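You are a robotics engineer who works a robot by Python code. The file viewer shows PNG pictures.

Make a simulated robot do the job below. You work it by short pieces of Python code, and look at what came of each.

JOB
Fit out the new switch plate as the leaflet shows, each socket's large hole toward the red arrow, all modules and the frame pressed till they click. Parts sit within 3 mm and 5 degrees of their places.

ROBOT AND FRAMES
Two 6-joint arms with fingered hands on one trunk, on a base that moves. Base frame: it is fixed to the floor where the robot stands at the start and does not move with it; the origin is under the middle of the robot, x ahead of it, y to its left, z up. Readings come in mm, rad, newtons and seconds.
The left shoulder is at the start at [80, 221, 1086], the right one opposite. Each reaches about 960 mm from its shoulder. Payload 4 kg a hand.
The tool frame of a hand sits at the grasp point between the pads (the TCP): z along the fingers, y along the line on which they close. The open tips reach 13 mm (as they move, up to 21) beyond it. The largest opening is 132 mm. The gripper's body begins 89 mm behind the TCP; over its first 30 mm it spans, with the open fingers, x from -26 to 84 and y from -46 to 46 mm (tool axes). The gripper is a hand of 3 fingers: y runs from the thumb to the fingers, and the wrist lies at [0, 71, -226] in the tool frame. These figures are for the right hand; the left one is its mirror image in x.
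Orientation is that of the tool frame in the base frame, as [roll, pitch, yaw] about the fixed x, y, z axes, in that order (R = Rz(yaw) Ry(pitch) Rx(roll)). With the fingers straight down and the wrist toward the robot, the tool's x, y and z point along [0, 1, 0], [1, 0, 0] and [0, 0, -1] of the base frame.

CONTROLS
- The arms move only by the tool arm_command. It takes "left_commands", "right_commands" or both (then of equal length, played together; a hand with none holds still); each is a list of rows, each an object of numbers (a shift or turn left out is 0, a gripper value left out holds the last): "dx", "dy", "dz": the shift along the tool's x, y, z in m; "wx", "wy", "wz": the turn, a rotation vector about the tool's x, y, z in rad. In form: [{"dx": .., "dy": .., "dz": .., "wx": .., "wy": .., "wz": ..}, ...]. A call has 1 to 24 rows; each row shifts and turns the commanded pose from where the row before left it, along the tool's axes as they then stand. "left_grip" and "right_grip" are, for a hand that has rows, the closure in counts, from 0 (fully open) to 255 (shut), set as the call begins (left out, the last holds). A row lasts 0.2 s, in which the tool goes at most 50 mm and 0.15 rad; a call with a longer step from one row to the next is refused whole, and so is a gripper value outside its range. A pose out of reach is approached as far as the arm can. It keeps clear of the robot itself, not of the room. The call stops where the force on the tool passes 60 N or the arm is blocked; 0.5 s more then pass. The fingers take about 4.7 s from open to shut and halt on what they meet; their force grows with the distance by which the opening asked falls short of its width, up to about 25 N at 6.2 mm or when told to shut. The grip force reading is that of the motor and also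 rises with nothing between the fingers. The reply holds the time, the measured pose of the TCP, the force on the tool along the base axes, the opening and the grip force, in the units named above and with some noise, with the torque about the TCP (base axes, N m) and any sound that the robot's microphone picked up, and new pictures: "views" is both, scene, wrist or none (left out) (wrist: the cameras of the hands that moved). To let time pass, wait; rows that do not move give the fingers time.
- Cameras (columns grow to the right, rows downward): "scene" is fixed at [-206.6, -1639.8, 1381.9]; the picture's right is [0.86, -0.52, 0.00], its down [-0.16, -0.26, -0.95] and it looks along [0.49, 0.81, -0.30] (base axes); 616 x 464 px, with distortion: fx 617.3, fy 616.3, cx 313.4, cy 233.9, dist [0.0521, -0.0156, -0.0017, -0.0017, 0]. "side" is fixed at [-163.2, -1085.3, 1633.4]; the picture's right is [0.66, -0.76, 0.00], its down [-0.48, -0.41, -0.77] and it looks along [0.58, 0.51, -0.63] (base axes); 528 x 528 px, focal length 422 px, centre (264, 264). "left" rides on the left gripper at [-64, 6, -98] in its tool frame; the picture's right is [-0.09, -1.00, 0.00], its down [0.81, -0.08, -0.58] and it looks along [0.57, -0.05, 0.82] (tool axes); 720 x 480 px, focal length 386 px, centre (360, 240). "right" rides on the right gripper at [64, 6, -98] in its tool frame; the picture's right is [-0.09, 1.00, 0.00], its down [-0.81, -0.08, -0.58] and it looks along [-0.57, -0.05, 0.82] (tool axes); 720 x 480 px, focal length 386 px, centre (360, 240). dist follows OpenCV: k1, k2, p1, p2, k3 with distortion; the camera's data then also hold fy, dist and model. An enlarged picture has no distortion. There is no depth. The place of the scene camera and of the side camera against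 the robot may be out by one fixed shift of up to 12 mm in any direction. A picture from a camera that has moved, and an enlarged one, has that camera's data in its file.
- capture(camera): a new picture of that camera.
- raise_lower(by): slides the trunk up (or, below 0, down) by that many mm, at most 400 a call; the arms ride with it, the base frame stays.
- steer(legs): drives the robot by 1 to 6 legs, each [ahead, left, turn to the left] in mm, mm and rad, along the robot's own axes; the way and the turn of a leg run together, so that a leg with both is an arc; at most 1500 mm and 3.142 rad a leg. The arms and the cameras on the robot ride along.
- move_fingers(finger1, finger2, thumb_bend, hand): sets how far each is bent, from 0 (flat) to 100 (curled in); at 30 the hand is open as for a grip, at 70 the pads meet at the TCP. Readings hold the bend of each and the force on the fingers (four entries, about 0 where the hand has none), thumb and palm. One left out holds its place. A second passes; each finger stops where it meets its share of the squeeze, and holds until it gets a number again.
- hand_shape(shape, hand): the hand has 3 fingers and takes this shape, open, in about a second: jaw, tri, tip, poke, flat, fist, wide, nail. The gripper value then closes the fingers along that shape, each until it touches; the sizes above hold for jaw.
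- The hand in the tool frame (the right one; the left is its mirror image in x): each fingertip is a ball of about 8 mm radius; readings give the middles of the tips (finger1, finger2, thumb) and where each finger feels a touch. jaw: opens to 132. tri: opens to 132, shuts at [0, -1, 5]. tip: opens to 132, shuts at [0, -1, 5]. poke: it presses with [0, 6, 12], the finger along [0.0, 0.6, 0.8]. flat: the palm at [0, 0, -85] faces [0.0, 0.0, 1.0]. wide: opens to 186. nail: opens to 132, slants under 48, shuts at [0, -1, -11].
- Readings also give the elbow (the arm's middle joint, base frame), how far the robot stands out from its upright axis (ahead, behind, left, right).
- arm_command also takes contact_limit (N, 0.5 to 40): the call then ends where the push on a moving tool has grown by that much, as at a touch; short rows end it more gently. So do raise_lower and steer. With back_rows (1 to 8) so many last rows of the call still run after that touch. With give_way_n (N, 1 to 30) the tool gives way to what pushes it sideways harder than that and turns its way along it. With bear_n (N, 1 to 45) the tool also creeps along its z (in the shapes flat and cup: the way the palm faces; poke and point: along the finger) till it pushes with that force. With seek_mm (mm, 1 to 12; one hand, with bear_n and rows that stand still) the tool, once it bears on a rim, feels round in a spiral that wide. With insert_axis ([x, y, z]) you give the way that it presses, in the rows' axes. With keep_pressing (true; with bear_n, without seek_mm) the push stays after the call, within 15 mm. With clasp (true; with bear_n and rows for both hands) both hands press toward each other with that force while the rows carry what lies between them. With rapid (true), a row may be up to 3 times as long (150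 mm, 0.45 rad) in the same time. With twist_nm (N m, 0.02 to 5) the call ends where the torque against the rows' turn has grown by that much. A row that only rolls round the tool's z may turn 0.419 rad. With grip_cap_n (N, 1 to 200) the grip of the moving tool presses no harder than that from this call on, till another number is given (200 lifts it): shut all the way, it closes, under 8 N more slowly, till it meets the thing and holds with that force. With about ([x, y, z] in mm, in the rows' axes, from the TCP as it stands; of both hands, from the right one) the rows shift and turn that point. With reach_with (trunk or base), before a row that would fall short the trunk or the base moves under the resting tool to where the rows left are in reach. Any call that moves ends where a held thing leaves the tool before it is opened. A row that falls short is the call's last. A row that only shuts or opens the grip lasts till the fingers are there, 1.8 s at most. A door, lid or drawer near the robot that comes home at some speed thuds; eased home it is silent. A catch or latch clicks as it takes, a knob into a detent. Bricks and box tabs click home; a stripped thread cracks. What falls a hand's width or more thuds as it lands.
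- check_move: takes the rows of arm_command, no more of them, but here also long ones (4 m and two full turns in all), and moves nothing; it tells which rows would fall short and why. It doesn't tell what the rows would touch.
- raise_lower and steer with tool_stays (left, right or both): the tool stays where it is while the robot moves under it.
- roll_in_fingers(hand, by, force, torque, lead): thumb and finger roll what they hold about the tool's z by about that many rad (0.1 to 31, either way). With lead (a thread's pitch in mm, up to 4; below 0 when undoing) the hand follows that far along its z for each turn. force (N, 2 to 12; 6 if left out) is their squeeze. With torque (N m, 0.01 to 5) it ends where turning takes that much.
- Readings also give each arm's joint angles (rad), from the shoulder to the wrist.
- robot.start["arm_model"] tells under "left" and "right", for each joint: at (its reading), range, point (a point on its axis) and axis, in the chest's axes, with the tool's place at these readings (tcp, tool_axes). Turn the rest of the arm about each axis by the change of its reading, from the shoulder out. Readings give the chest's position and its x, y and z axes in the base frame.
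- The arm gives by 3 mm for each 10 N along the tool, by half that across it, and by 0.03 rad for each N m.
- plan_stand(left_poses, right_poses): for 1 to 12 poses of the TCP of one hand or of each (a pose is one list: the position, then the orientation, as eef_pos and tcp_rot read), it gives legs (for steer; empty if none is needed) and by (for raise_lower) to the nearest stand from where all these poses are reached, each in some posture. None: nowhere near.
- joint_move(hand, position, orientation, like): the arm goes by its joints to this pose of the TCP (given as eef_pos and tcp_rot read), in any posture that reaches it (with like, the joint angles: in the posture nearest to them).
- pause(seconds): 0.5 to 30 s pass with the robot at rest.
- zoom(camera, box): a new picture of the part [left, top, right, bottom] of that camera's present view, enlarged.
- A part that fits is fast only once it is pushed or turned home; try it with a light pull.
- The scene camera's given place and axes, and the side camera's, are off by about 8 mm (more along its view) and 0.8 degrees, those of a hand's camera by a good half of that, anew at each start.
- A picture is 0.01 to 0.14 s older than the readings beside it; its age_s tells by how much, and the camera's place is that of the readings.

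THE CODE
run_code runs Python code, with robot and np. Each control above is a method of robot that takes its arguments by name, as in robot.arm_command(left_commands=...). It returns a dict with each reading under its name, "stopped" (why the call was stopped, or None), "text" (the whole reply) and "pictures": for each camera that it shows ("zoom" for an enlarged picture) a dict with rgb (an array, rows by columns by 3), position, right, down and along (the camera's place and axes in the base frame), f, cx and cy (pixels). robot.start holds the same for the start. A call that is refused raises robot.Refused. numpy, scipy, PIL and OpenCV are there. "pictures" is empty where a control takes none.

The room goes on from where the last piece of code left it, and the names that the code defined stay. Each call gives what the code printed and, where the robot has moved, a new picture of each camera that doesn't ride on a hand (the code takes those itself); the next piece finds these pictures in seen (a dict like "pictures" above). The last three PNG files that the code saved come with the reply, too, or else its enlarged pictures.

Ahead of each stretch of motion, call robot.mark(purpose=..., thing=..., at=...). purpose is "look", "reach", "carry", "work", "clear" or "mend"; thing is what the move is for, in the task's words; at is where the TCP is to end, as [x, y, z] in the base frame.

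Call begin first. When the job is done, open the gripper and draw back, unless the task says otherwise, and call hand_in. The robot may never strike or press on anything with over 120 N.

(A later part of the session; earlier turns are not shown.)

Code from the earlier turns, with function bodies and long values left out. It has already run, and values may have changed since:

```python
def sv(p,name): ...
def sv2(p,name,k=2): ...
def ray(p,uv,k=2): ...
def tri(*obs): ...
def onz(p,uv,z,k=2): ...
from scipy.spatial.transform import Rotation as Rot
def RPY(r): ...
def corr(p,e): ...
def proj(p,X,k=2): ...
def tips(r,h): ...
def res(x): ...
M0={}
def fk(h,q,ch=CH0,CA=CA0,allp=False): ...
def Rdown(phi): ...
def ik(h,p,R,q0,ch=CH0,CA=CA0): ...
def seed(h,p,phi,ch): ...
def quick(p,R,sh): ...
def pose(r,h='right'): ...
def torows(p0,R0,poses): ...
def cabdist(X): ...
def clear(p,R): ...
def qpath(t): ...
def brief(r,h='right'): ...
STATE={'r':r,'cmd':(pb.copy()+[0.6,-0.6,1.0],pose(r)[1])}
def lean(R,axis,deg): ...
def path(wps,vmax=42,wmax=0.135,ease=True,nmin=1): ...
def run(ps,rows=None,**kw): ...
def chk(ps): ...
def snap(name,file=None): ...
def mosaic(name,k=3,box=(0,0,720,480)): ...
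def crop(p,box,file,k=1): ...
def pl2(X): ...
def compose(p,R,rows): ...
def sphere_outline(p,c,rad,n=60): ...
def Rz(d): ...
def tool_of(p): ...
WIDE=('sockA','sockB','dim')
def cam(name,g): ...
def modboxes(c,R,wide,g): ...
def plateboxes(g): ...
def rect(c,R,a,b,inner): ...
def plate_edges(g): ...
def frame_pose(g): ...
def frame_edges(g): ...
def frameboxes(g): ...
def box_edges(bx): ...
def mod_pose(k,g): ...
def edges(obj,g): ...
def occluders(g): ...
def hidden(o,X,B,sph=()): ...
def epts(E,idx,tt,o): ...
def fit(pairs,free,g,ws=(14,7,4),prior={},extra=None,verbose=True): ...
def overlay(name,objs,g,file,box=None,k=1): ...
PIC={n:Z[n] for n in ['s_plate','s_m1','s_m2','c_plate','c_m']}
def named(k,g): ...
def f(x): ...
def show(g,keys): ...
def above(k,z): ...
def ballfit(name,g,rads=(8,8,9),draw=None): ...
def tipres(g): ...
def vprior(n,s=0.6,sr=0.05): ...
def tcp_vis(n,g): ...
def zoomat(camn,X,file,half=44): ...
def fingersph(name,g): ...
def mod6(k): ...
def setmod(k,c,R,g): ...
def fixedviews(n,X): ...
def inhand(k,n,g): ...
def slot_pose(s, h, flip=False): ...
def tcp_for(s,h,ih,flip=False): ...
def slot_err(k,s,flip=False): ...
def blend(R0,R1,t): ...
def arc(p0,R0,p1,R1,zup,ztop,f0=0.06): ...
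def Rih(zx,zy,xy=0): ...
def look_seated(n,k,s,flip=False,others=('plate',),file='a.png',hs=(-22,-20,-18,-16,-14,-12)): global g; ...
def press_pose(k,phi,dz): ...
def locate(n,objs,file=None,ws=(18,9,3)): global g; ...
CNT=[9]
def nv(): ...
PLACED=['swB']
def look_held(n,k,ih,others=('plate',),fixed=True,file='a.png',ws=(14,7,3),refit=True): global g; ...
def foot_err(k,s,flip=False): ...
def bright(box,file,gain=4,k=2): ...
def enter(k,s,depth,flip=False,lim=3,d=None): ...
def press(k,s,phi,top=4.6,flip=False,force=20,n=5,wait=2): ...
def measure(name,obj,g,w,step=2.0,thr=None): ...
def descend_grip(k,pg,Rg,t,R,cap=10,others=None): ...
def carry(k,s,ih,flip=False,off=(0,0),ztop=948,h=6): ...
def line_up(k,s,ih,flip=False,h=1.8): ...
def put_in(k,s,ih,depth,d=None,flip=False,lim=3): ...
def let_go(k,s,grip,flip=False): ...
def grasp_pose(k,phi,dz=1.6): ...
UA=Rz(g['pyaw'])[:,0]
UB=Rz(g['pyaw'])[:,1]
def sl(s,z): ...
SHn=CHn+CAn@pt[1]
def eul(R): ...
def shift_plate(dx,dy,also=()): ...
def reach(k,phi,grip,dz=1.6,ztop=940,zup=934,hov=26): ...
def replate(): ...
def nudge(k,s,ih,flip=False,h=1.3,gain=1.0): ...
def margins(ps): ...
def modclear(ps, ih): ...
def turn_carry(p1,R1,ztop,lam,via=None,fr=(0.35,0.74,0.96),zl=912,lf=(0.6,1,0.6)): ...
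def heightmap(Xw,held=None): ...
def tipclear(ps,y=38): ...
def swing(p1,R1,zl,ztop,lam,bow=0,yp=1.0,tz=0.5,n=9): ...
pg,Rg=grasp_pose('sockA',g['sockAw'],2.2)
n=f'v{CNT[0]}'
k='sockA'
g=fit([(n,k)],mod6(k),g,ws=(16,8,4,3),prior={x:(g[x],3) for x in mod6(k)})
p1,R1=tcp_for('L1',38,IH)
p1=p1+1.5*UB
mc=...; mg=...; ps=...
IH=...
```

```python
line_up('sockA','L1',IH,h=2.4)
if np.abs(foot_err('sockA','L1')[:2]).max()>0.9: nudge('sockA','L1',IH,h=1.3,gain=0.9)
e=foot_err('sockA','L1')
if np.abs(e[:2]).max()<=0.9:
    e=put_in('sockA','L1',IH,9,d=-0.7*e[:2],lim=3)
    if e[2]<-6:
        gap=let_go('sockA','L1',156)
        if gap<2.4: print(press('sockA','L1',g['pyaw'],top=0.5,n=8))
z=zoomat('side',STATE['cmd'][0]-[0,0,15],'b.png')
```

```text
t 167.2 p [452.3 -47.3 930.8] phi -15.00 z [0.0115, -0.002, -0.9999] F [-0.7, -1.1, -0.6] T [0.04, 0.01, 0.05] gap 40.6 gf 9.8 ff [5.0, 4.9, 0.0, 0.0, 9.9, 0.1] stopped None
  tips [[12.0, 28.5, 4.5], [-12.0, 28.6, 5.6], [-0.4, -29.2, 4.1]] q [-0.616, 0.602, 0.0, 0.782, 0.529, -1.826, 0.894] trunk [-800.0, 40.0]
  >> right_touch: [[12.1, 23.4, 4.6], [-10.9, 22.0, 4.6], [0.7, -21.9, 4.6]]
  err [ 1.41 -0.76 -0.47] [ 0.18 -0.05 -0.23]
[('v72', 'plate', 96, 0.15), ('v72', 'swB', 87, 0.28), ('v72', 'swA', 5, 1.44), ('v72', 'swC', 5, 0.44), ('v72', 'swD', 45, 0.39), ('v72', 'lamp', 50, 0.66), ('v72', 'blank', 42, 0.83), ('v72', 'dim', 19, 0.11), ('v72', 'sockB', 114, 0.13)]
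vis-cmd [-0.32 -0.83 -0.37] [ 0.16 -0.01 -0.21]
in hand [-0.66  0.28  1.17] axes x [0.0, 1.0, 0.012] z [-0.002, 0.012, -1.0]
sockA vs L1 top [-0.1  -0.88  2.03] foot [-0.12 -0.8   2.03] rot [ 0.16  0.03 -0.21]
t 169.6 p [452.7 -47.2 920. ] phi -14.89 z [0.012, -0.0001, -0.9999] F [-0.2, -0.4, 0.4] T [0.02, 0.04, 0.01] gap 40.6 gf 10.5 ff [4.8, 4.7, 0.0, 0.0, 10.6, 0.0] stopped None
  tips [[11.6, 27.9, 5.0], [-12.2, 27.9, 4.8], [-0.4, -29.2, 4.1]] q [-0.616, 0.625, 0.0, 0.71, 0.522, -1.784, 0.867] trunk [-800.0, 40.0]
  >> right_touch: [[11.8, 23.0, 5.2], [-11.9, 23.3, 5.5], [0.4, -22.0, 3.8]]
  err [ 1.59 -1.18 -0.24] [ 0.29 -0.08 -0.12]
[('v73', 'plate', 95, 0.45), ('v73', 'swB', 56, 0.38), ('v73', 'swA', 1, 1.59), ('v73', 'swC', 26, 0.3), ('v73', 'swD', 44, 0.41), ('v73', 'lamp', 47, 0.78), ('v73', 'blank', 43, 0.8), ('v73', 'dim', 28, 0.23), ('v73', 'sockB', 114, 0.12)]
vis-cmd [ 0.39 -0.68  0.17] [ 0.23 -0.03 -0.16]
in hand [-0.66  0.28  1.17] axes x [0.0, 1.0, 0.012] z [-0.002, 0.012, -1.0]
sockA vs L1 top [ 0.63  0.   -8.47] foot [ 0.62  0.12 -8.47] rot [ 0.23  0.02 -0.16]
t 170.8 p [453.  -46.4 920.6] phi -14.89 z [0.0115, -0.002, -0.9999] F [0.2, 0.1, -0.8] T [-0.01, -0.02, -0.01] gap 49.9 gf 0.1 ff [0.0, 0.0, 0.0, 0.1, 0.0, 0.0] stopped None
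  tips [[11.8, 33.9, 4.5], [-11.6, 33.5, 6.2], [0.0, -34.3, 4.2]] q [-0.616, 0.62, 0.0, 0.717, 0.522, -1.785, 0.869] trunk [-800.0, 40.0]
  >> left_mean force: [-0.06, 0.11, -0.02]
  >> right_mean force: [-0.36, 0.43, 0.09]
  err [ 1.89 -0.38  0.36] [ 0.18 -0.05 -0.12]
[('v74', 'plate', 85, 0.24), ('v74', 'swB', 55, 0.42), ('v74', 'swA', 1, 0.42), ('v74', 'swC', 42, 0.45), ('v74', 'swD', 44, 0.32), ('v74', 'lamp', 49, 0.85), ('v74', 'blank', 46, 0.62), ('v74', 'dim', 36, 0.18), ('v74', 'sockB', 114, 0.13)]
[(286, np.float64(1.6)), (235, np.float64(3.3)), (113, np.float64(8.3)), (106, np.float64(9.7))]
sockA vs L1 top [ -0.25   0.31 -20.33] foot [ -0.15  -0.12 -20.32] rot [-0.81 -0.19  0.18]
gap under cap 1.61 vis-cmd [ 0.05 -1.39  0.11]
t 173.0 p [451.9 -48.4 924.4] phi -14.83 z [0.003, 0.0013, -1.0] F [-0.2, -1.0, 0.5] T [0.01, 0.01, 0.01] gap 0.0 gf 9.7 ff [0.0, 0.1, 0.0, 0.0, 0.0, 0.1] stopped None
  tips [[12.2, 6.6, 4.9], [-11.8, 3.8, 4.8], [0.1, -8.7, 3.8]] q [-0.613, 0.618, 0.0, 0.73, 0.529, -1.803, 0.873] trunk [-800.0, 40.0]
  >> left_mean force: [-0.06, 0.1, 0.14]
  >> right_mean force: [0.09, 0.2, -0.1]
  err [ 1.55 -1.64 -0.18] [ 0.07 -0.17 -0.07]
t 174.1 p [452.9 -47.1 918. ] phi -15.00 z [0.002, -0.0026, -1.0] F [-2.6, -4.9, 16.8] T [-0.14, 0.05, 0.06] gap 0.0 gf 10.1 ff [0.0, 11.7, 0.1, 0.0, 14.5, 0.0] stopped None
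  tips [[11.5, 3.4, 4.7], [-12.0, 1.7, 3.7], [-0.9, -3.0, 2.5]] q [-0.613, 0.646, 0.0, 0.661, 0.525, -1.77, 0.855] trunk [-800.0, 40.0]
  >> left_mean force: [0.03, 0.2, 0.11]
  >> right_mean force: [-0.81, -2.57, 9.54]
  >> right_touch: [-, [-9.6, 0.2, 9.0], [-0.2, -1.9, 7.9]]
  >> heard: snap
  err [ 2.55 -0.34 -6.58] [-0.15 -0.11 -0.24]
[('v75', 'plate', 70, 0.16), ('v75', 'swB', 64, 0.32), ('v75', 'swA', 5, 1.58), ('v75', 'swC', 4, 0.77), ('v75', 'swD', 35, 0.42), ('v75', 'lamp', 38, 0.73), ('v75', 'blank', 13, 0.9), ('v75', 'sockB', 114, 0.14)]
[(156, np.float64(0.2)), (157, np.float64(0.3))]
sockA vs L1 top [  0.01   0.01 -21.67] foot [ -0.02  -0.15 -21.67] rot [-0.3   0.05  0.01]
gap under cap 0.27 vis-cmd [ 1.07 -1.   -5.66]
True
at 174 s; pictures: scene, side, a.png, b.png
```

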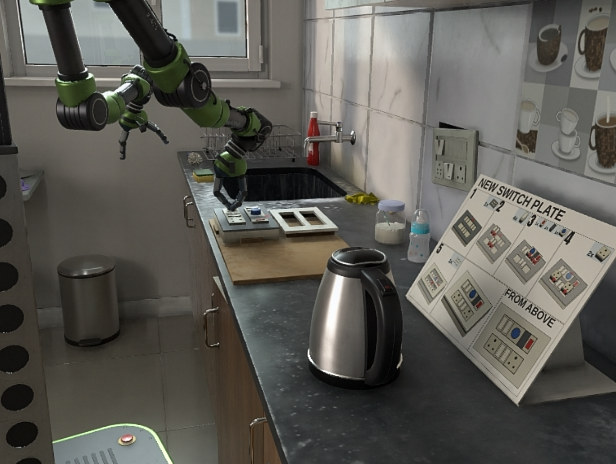

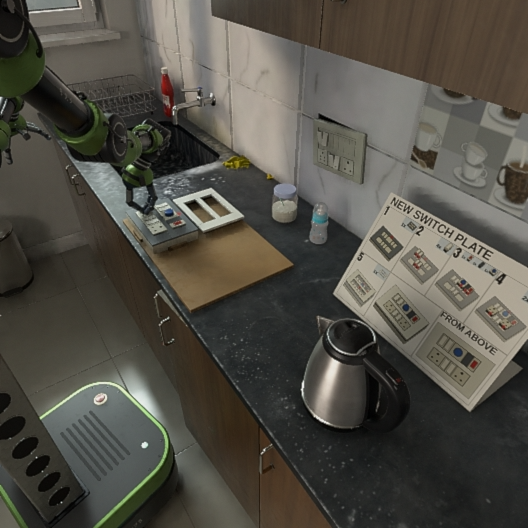

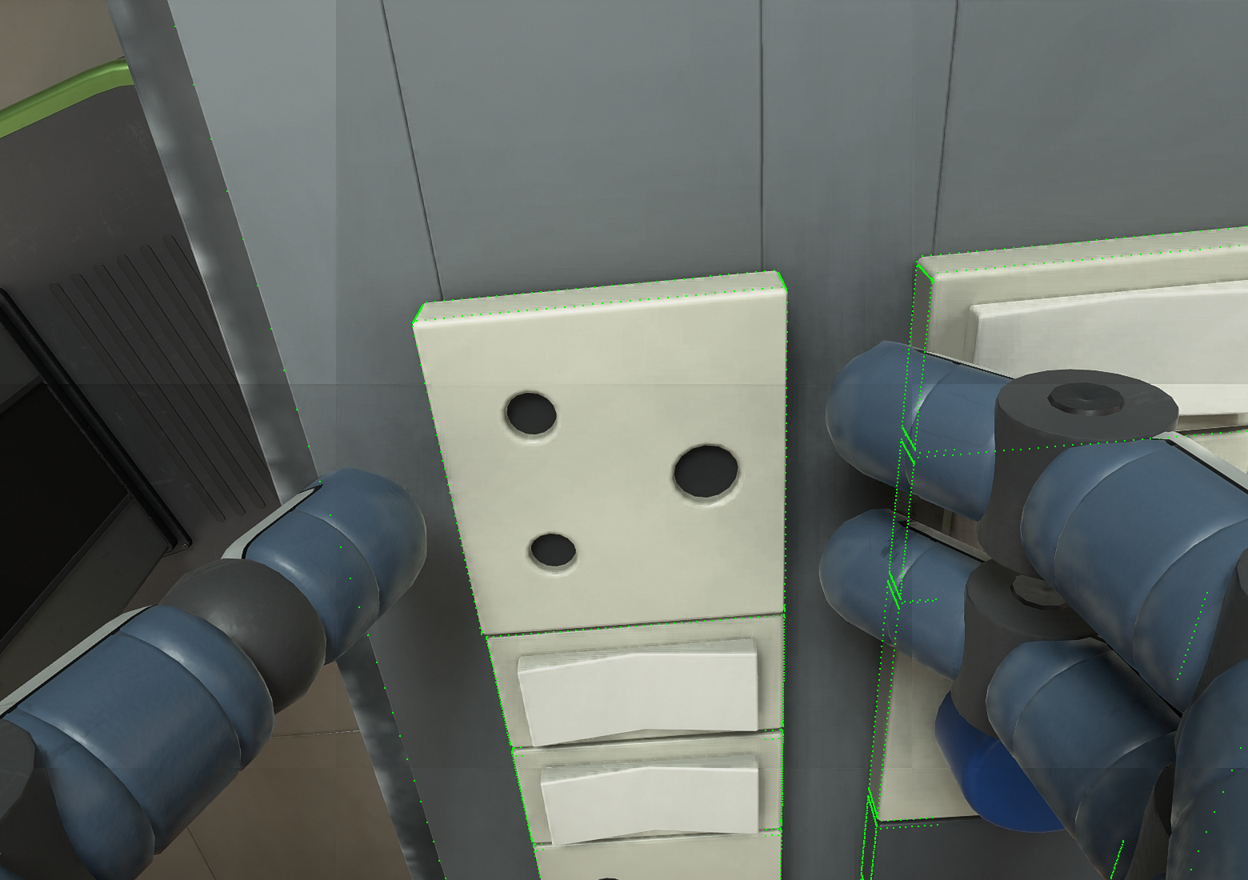

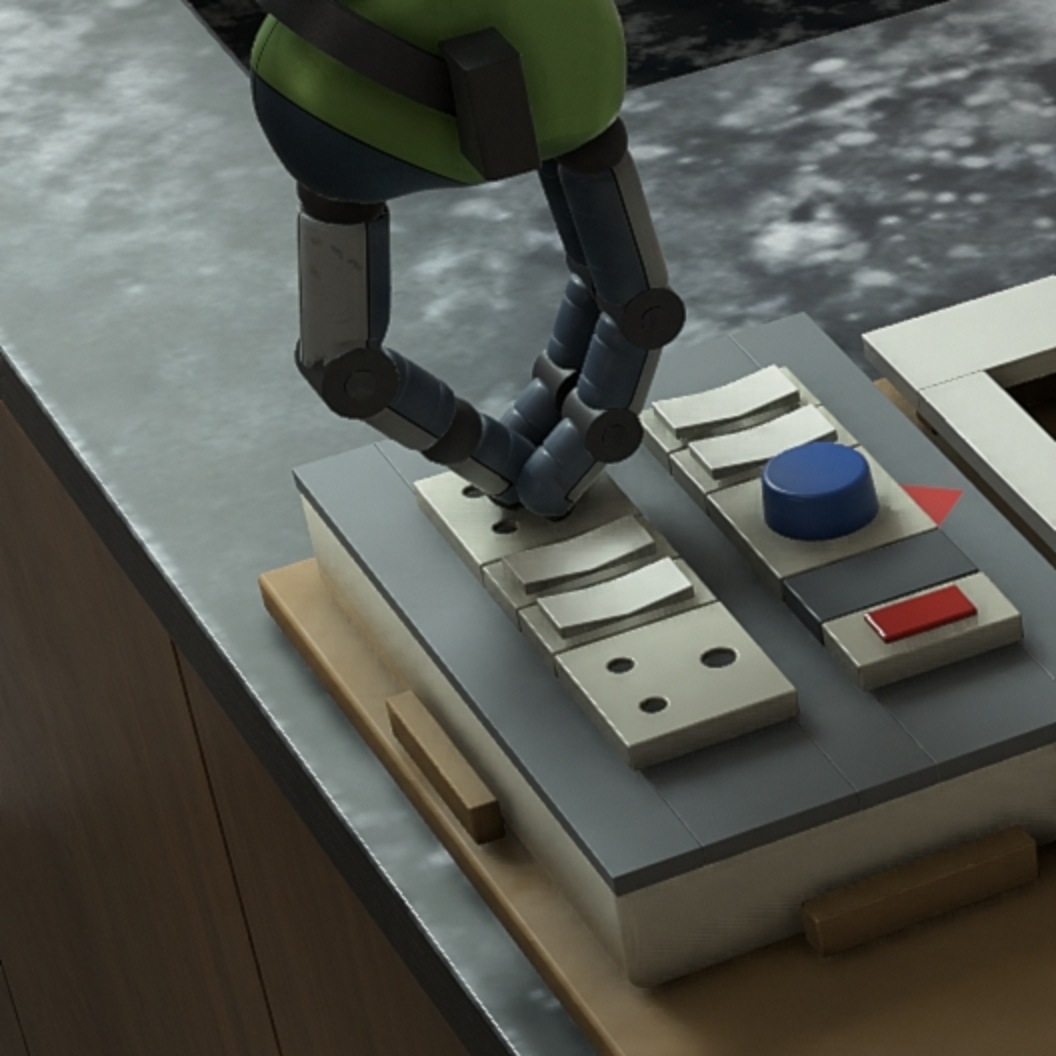

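```python
z=robot.zoom(camera='side',box=[335,255,435,355])['pictures']['zoom']; sv2(z,'a.png')
replate()
fv=fixedviews(f'v{CNT[0]}',frame_pose(g)[0])
gg=fit([(v,'frame') for v in fv],['fx','fy','fyaw'],g,ws=(4,2),prior={k:(g[k],2) for k in ['fx','fy','fyaw']}); print([round(gg[k]-g[k],2) for k in ['fx','fy','fyaw']])
sv2(PIC[fv[0]],'b.png')
r=STATE['r']; CHn=np.array(r['chest position']); CAn=np.array(r['chest axes']).T
Fc=frame_pose(g)[0]; RF=Rdown(g['fyaw']+180); print('gap',(Fc-[g['px'],g['py'],0])@UA-g['fW'])
p0,R0=STATE['cmd']
q0,mg,e=ik('right',p0+[0,0,36],Rdown(-3),r['right_joint angles'],CHn,CAn); print(q0,mg,e)
ph=np.r_[(Fc+5*UA)[:2],984]
q1,mg,e=ik('right',ph,RF,[-0.45,0.6,0,0.9,-0.6,-0.9,-2.1],CHn,CAn); print(q1,mg,e)
for t in np.linspace(0,1,9):
    p,R=fk('right',q0+(q1-q0)*t,CHn,CAn); print(p,R[:,2],tipclear([(p,R)],28).round(),round(clear(p,R)))
for p in [np.r_[(Fc+27*UA)[:2],886],np.r_[(Fc+15*UA)[:2],878],[g['px'],g['py'],900]]:
    print(ik('right',np.array(p),RF,q1,CHn-[0,0,70],CAn))
```

```text
[('s_v75', 'plate', 94, 0.12), ('c_v75', 'plate', 136, 0.39)]
plate moved [0.14, 0.28, 0.04]
[('s_v75', 'frame', 402, 0.11), ('c_v75', 'frame', 387, 0.09)]
[np.float64(0.06), np.float64(0.12), np.float64(-0.01)]
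gap 15.485548282781536
[-0.63  0.64  0.    0.76  0.45 -1.94  0.73] 0.06630088498253217 2.2047620319746107e-15
[-0.48  0.59  0.    0.95 -0.52 -1.05 -2.26] 0.746278740441924 8.062095486029617e-16
[450.89 -47.26 949.37] [ 0. -0. -1.] [28.] 267
[494.64 -28.27 947.25] [ 0.15  0.2  -0.97] [21.] 257
[529.24 -13.89 953.63] [ 0.23  0.38 -0.89] [30.] 248
[552.86  -6.84 962.89] [ 0.23  0.52 -0.82] [35.] 238
[567.24  -9.94 970.13] [ 0.16  0.59 -0.79] [41.] 229
[576.99 -25.58 973.  ] [ 0.06  0.58 -0.82] [57.] 220
[588.06 -54.82 972.8 ] [-0.03  0.47 -0.88] [61.] 212
[605.64 -96.5  974.25] [-0.05  0.27 -0.96] [68.] 203
[ 632.5 -146.7  984. ] [ 0. -0. -1.] [83.] 195
(array([-0.46,  0.69,  0.  ,  0.69, -0.57, -0.9 , -2.18]), np.float64(0.6525181017866764), np.float64(2.5818004262913083e-15))
(array([-0.47,  0.66,  0.  ,  0.73, -0.57, -0.91, -2.17]), np.float64(0.6914352059527308), np.float64(2.025336680760912e-15))
(array([-0.73,  0.24,  0.  ,  1.45, -0.59, -1.31, -2.11]), np.float64(0.7002822959415722), np.float64(1.8754321649856216e-15))
at 174 s; pictures: a.png, b.png
```

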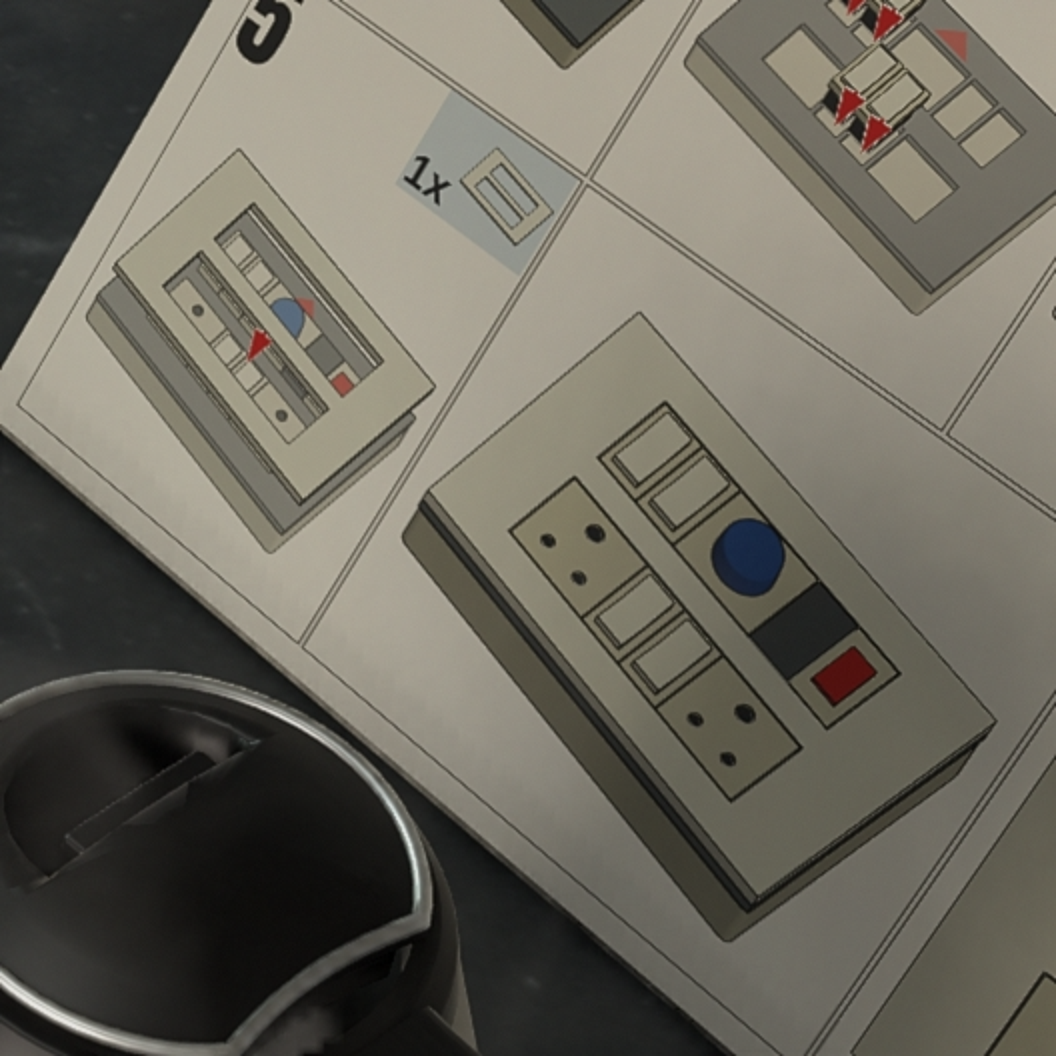

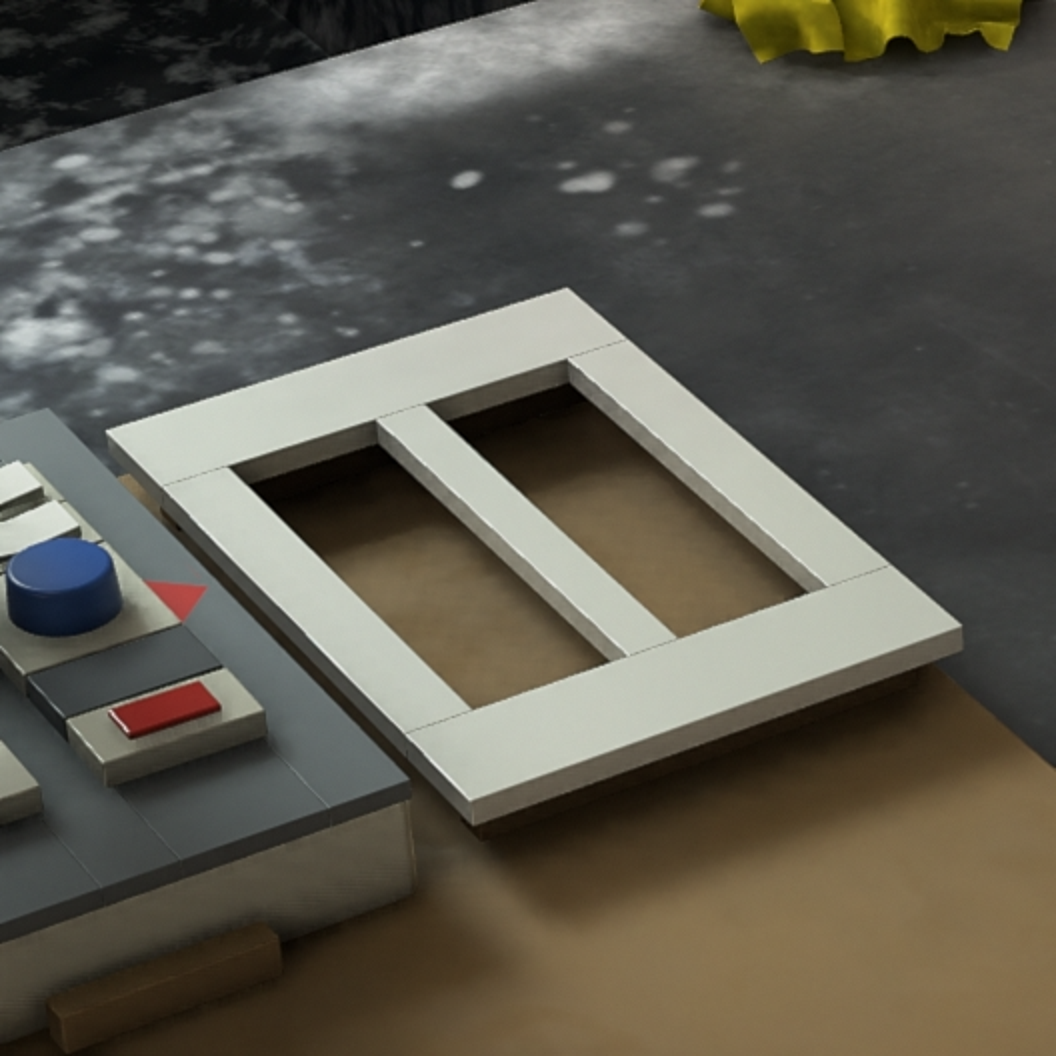

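```python
ph=np.r_[(Fc+2*UA)[:2],982]
robot.mark(purpose='reach',thing='frame',at=[round(ph[0]),round(ph[1]),887])
r=run([(p0+[0,0,13],R0),(p0+[0,0,26],Rdown(-9)),(p0+[0,0,36],Rdown(-3))],right_grip=195)
r=robot.joint_move(hand='right',position=ph.tolist(),orientation=eul(RF),like=q1.tolist()); STATE['r']=r; brief(r)
r=robot.raise_lower(by=-72); STATE['r']=r; brief(r); STATE['cmd']=(ph-[0,0,72],RF)
t,R=locate(nv(),['plate','frame'],'a.png',ws=(24,12,6,3))
```

```text
t 175.3 p [451.6 -47.  947.8] phi -3.08 z [0.0045, -0.0022, -1.0] F [-1.7, -0.5, -0.7] T [0.0, 0.02, -0.01] gap 32.0 gf 0.1 ff [0.0, 0.0, 0.0, 0.0, 0.0, 0.0] stopped None
  tips [[11.8, 22.6, 4.6], [-12.0, 23.3, 4.7], [-0.3, -25.5, 4.0]] q [-0.632, 0.634, 0.0, 0.777, 0.45, -1.946, 0.733] trunk [-800.0, 40.0]
  err [ 0.71  0.26 -1.57] [-0.13 -0.26 -0.08]
t 179.2 p [ 629.5 -147.1  982.3] phi 165.32 z [-0.0033, -0.0022, -1.0] F [1.8, 0.0, 0.2] T [-0.01, 0.0, -0.03] gap 32.1 gf 0.0 ff [0.0, 0.0, 0.0, 0.0, 0.0, 0.0] stopped None
  tips [[11.8, 22.6, 4.6], [-12.0, 23.3, 4.7], [-0.3, -25.5, 4.0]] q [-0.483, 0.576, 0.0, 0.976, -0.52, -1.059, -2.258] trunk [-800.0, 40.0]
t 180.5 p [ 630.7 -145.5  911.4] phi 165.26 z [0.0003, -0.0011, -1.0] F [0.3, -0.1, -0.6] T [-0.02, -0.01, -0.01] gap 32.1 gf 0.1 ff [0.0, 0.1, 0.0, 0.1, 0.0, 0.0] stopped None
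  tips [[11.8, 22.6, 4.6], [-12.0, 23.3, 4.7], [-0.3, -25.5, 4.0]] q [-0.485, 0.574, 0.0, 0.979, -0.522, -1.061, -2.255] trunk [-728.0, 112.0]
[('v76', 'plate', 10, 0.27), ('v76', 'frame', 208, 0.29)]
vis [ 629.08 -145.04  910.53] vis-cmd [-0.51  0.89  0.53] [ 0.    0.05 -0.05] vis-read [-1.62  0.46 -0.87]
at 181 s; pictures: scene, side, a.png
```

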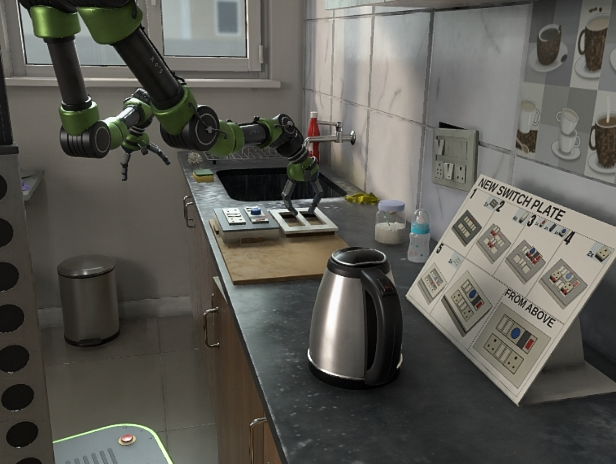

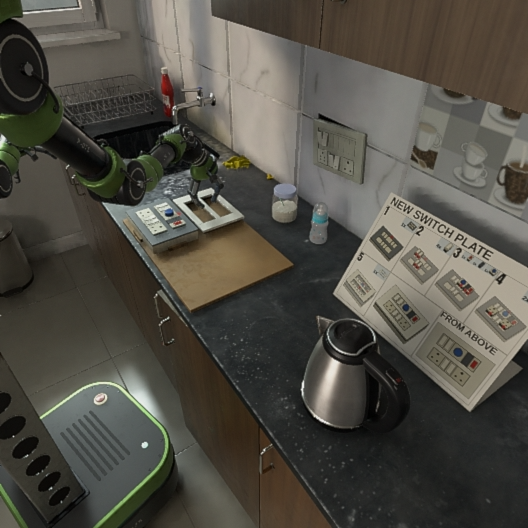

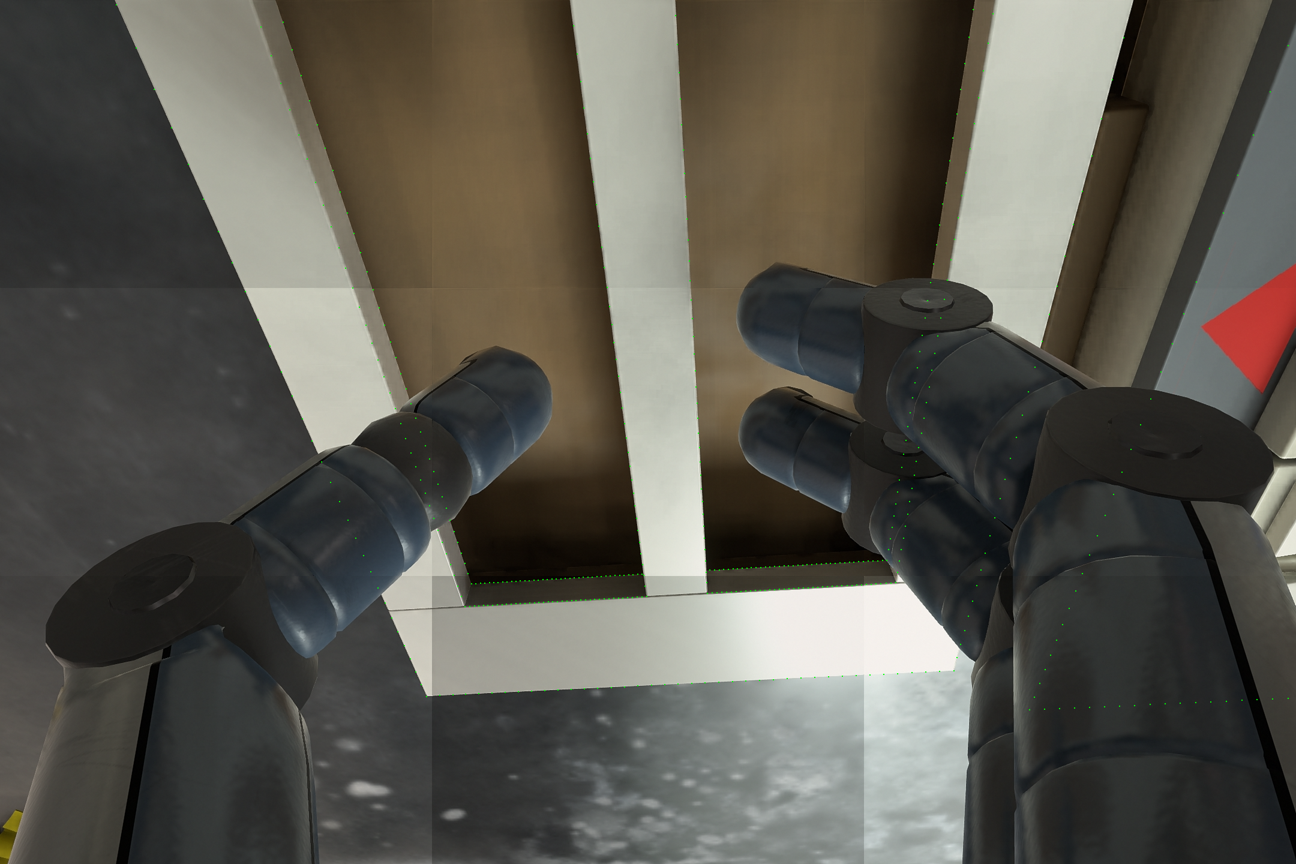

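```python
STATE['cmd']=(t,R)
def FP(a,z,b=0): return np.r_[(Fc+a*UA+b*UB)[:2],z]
r=run([(FP(2,901),RF),(FP(2,891),RF),(FP(3.5,886.6),RF)])
robot.mark(purpose='work',thing='frame',at=FP(23.5,886.6).round().tolist())
r=run([(FP(a,886.6),RF) for a in (8.4,13.3,18.3,23.2)],contact_limit=7)
def find_frame(n,hand=True,keys=('fx','fy','fyaw'),ws=(16,8,4,2),sd=4):
    global g
    fv=fixedviews(n,frame_pose(g)[0])
    for k in keys: g.setdefault(k,0.)
    g=fit([(v,'frame') for v in fv+([n] if hand else [])],list(keys),g,ws=ws,prior={k:(g[k],sd) for k in keys})
    c,Rf=frame_pose(g); Rp=Rz(g['pyaw']); print('frame vs plate',Rp.T@(c-[g['px'],g['py'],g['pz']+g['fh']]),'rot',np.degrees(Rot.from_matrix(Rp.T@Rf).as_rotvec())); return fv
if r['stopped'] is None:
    robot.mark(purpose='reach',thing='frame',at=FP(17,882).round().tolist())
    r=run([(FP(21,891),RF),(FP(19.5,904),RF),(FP(19,914),RF)])
    r=robot.hand_shape(shape='wide',hand='right'); STATE['r']=r; brief(r)
    g['fx'],g['fy']=FP(15.5,0)[:2]
    n=nv(); snap(n,'a.png'); PIC[n]=mosaic(n,3); fv=find_frame(n,hand=False); overlay(fv[1],['frame'],g,'b.png',k=2)
```

```text
t 181.7 p [ 631.6 -147.   886.1] phi 165.26 z [-0.002, -0.0015, -1.0] F [-0.5, -0.3, 0.3] T [0.01, -0.02, 0.02] gap 32.1 gf 0.0 ff [0.0, 0.0, 0.0, 0.0, 0.0, 0.0] stopped None
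  tips [[11.8, 22.6, 4.6], [-12.0, 23.3, 4.7], [-0.3, -25.5, 4.0]] q [-0.482, 0.595, 0.0, 0.874, -0.546, -0.986, -2.21] trunk [-728.0, 112.0]
  err [ 0.55 -0.68 -0.5 ] [-0.09  0.12  0.01]
t 183.1 p [ 650.2 -152.7  886. ] phi 165.26 z [-0.002, -0.0015, -1.0] F [0.2, -0.4, 0.4] T [0.01, 0.0, 0.02] gap 32.3 gf 0.0 ff [0.2, 0.0, 0.0, 0.0, 0.1, 0.0] stopped None
  tips [[11.9, 24.1, 5.3], [-12.2, 24.2, 4.7], [-0.3, -25.5, 4.0]] q [-0.457, 0.663, 0.0, 0.754, -0.553, -0.929, -2.201] trunk [-728.0, 112.0]
  err [ 0.1  -1.36 -0.6 ] [-0.09  0.12  0.01]
t 184.1 p [ 646.8 -153.2  911.7] phi 165.26 z [0.0001, -0.0021, -1.0] F [-0.2, 0.0, -0.9] T [-0.02, 0.02, 0.01] gap 32.3 gf 0.1 ff [0.0, 0.0, 0.1, 0.1, 0.0, 0.0] stopped None
  tips [[11.9, 24.1, 5.3], [-12.2, 24.2, 4.7], [-0.3, -25.5, 4.0]] q [-0.461, 0.62, 0.0, 0.906, -0.518, -1.025, -2.265] trunk [-728.0, 112.0]
  err [ 0.77 -2.93 -2.3 ] [-0.12 -0.    0.01]
t 185.0 p [ 646.8 -153.2  911.9] phi 165.26 z [-0.002, -0.0015, -1.0] F [-0.3, -0.4, -0.5] T [-0.01, 0.0, 0.02] gap 182.9 gf 0.0 ff [0.1, 0.0, 0.0, 0.0, 0.0, 0.0] stopped None
  tips [[12.1, 100.1, -11.2], [-11.9, 99.8, -10.8], [0.2, -101.3, -12.2]] q [-0.461, 0.62, 0.0, 0.906, -0.518, -1.025, -2.265] trunk [-728.0, 112.0]
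[('s_v77', 'frame', 343, 0.12), ('c_v77', 'frame', 385, 0.09)]
frame vs plate [180.25  -1.53 -19.87] rot [0.   0.   0.38]
at 185 s; pictures: scene, side, a.png, b.png
```

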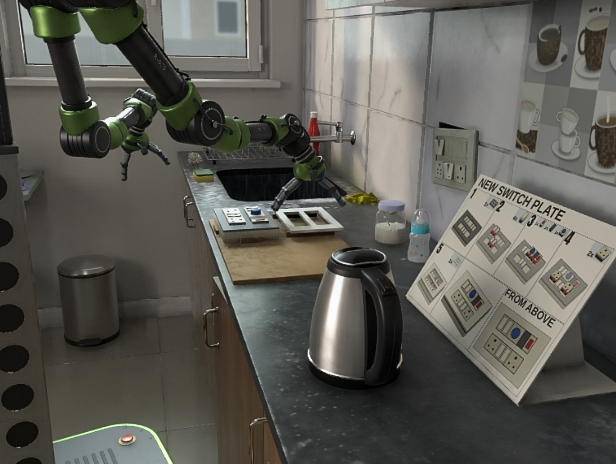

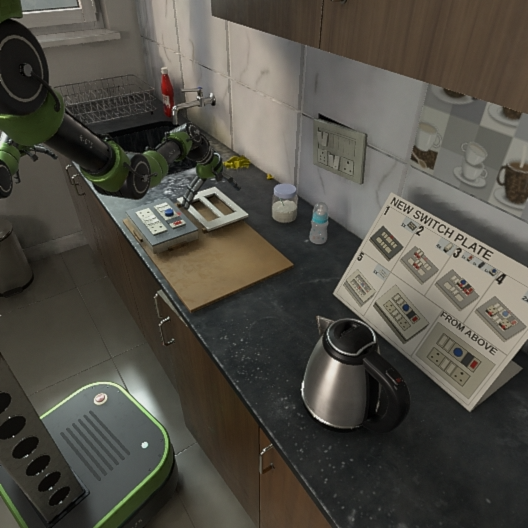

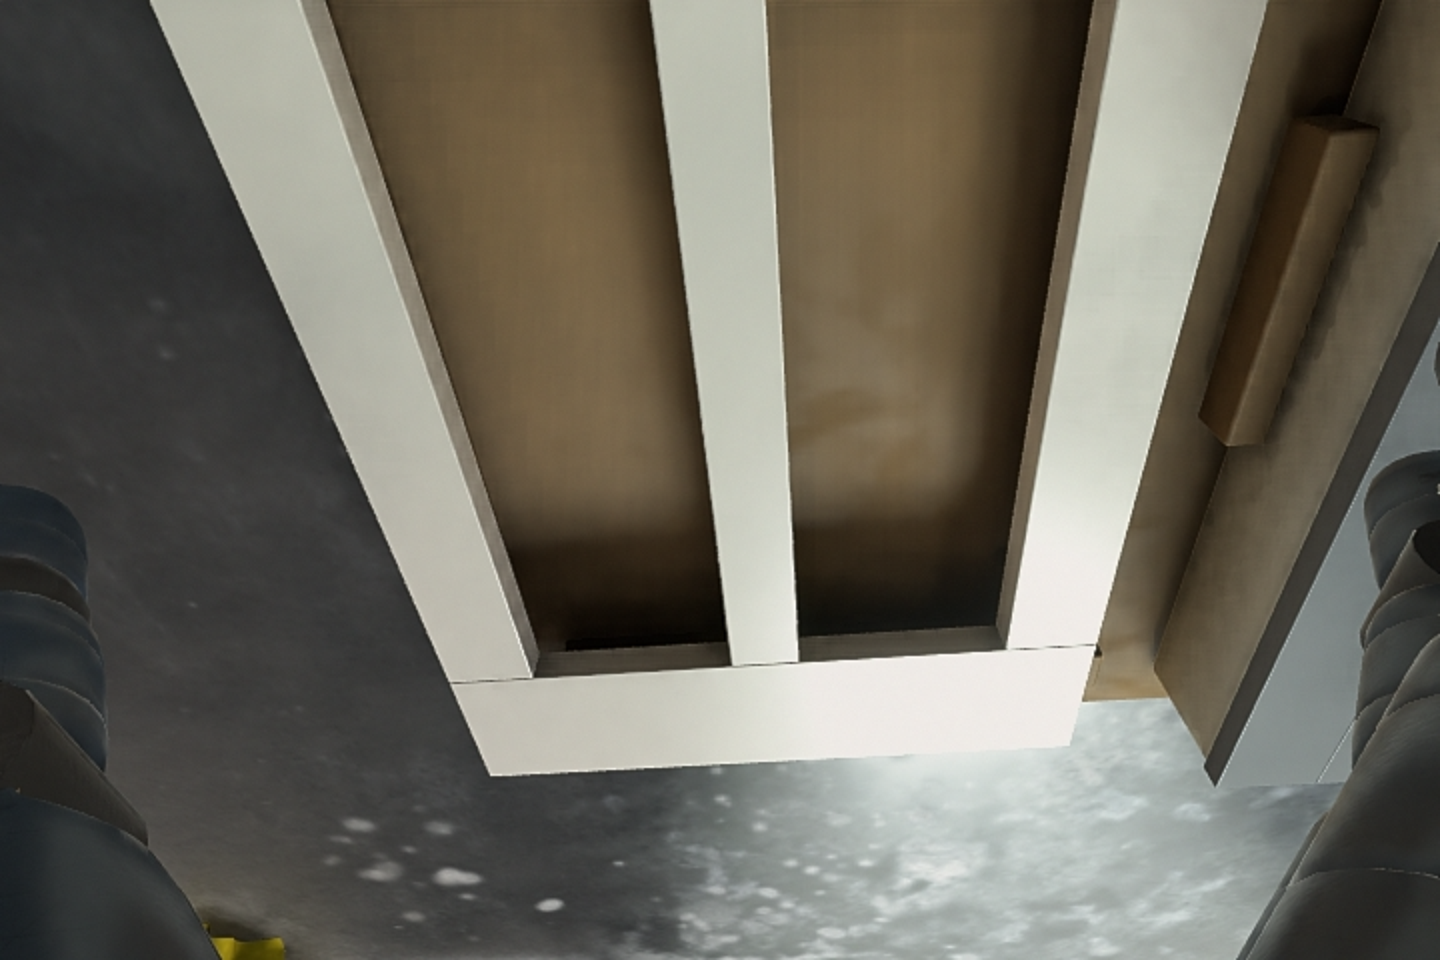

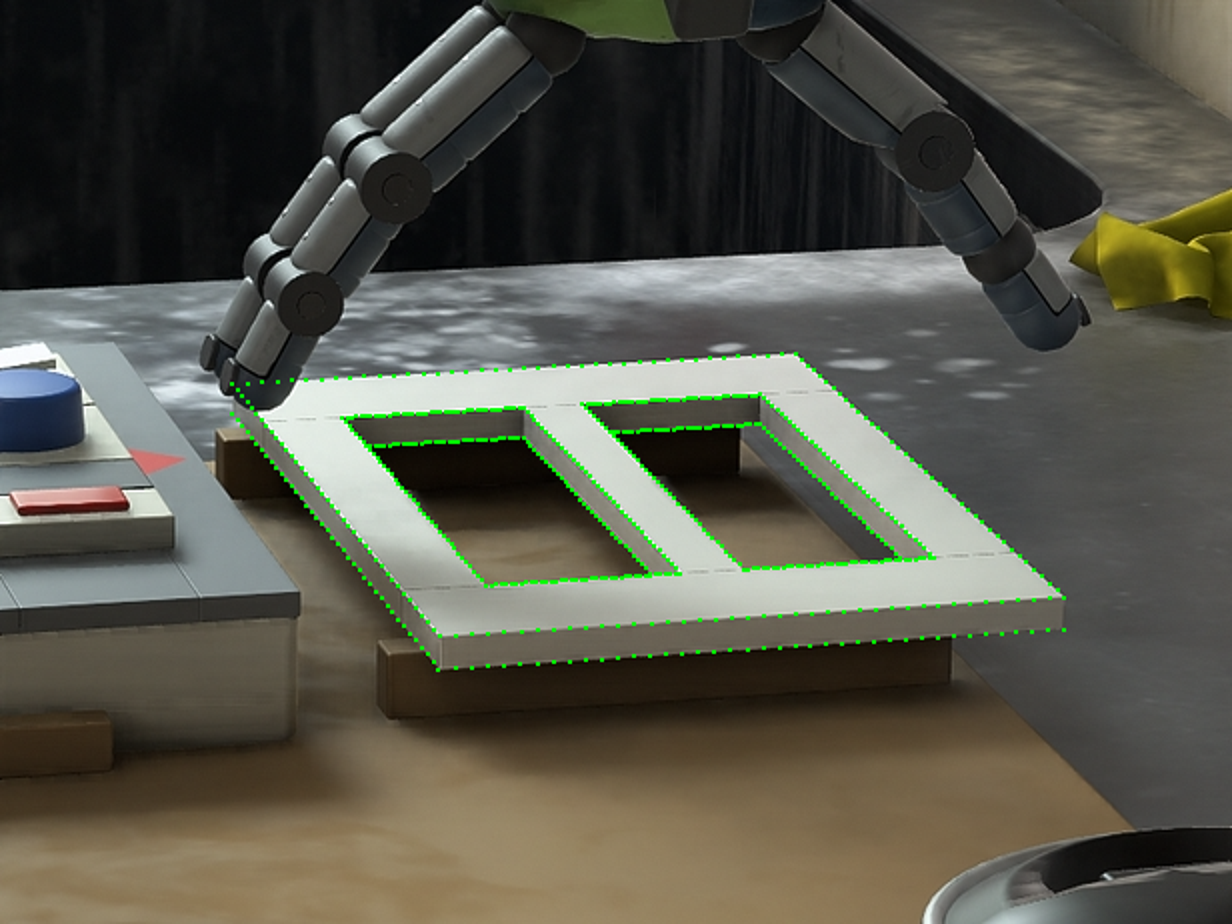

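```python
def fingersph(name,g):
    p=PIC[name]; p=PIC[p['with']] if 'with' in p else p
    if 'tcp' not in p: return []
    t,R=tool_of(p); S=[]
    for tp in p['tips']:
        s=np.sign(tp[1]); a=np.array(tp); y=abs(tp[1]); d=np.array([tp[0],s*min(0.68*y+21,y+17),tp[2]-16-0.05*y]); b=np.array([tp[0],s*max(0.25*y+40,0.5*y+22),-42-max(0,5-tp[2])*0.7]); c=np.array([tp[0],s*33,-85])
        for x in np.linspace(0,1,7): S+=[(t+R@(a+(d-a)*x),10+2.5*x),(t+R@(d+(b-d)*x),12+3*x),(t+R@(b+(c-b)*x),15)]
    if 'with' in PIC[name]: S+=[(t+R@[0,0,-115],52),(t+R@[66,6,-112],24)]
    return S
t,R=locate(nv(),['plate','frame'],ws=(20,10,5,3)); STATE['cmd']=(t,R)
Fc=frame_pose(g)[0]; RF=Rdown(g['fyaw']+180)
r=run([(FP(2,909),RF),(FP(1,904),RF),(FP(0,899),RF),(FP(0,896),RF)],right_grip=30)
t,R=locate(nv(),['plate','frame'],ws=(20,10,5,3))
print('tips vs frame',(t+np.array(r['right_fingertips'])@R.T-Fc)@Rz(g['fyaw']))
z=zoomat('scene',Fc,'a.png')
```

```text
[('v78', 'plate', 17, 0.22), ('v78', 'frame', 286, 0.29)]
vis [ 645.65 -152.79  911.88] vis-cmd [-0.39 -2.52 -2.12] [-0.02  0.1  -0.06] vis-read [-1.15  0.41 -0.02]
t 186.2 p [ 641.6 -149.1  897.7] phi 165.66 z [-0.0025, -0.0035, -1.0] F [0.7, 0.1, 0.2] T [0.02, -0.01, 0.0] gap 161.0 gf 0.1 ff [0.1, 0.1, 0.1, 0.0, 0.0, 0.1] stopped None
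  tips [[11.8, 89.8, -4.8], [-12.0, 90.9, -5.6], [-0.7, -90.7, -6.1]] q [-0.469, 0.628, 0.0, 0.848, -0.534, -0.984, -2.238] trunk [-728.0, 112.0]
  err [-0.98  0.69  1.7 ] [-0.2   0.15  0.04]
[('v79', 'frame', 283, 0.29)]
vis [ 642.54 -148.38  897.32] vis-cmd [-0.04  1.4   1.32] [-0.13  0.18  0.08] vis-read [ 0.94  0.72 -0.38]
tips vs frame [[-90.16 -10.57  16.68]
 [-91.29  13.23  17.41]
 [ 90.32   2.19  17.48]]
at 186 s; pictures: scene, side, a.png
```

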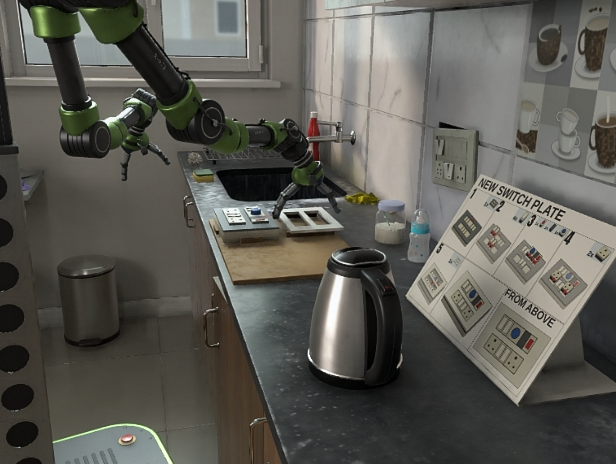

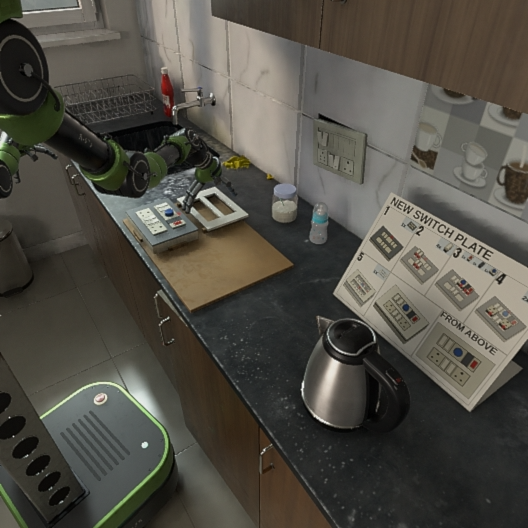

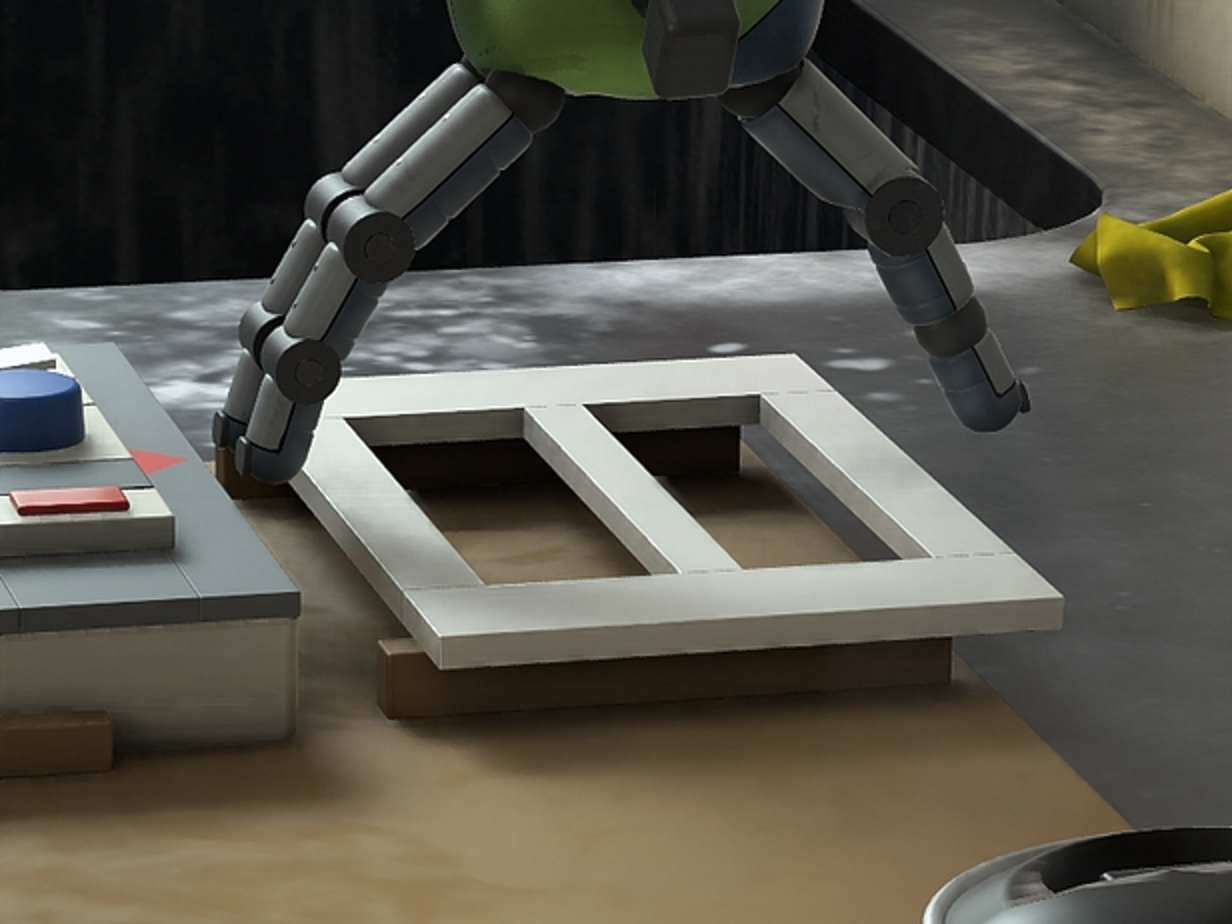

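```python
STATE['cmd']=(t,R)
r=run([(FP(0.4,890,0.3),RF),(FP(0.4,884,0.3),RF),(FP(0.4,881.2,0.3),RF)],contact_limit=5)
t,R=locate(nv(),['plate','frame'],ws=(20,10,5,3)); print('tcp vs frame',(t-Fc)@Rz(g['fyaw']))
if r['stopped'] is None:
    r=run([STATE['cmd']],right_grip=255,grip_cap_n=12)
    n=nv(); snap(n,'a.png'); PIC[n]=mosaic(n,3); fv=find_frame(n,hand=False,keys=('fx','fy','fz','fyaw','frx','fry'),ws=(6,3,2)); sv2(PIC[fv[1]],'b.png')
```

```text
t 187.4 p [ 644.6 -150.6  881.1] phi 165.66 z [0.0009, 0.006, -1.0] F [0.1, -0.8, 0.5] T [0.01, 0.0, 0.0] gap 161.0 gf 0.2 ff [0.1, 0.0, 0.0, 0.1, 0.0, 0.0] stopped None
  tips [[11.8, 89.8, -4.8], [-12.9, 90.4, -4.8], [-0.7, -90.7, -6.1]] q [-0.466, 0.641, 0.0, 0.777, -0.55, -0.925, -2.201] trunk [-728.0, 112.0]
  err [ 1.55 -1.   -0.1 ] [ 0.34 -0.05  0.04]
[('v80', 'frame', 283, 0.28)]
vis [ 643.41 -149.08  880.86] vis-cmd [ 0.36  0.52 -0.34] [ 0.31 -0.02  0.05] vis-read [-1.19  1.52 -0.24]
tcp vs frame [ 0.62  0.89 -4.85]
t 188.9 p [ 644.5 -150.3  882.6] phi 165.66 z [0.003, 0.0054, -1.0] F [0.0, -0.3, 3.3] T [-0.01, 0.04, -0.03] gap 147.1 gf 12.4 ff [5.1, 5.8, 0.0, 0.1, 10.9, 0.0] stopped None
  tips [[11.6, 83.0, 1.1], [-11.6, 82.4, 1.1], [0.1, -82.1, 0.6]] q [-0.466, 0.642, 0.0, 0.778, -0.55, -0.927, -2.201] trunk [-728.0, 112.0]
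  >> left_mean force: [0.02, -0.1, 0.02]
  >> right_mean force: [0.13, -0.08, 1.17]
  >> right_touch: [[12.4, 75.6, -3.9], [-11.2, 75.4, -3.3], [0.0, -73.7, -3.6]]
  err [ 1.45 -0.7   1.4 ] [ 0.31 -0.17  0.04]
[('s_v81', 'frame', 302, 0.11), ('c_v81', 'frame', 339, 0.11)]
frame vs plate [180.35  -1.56 -19.87] rot [ 0.01 -0.02  0.36]
at 189 s; pictures: scene, side, a.png, b.png
```

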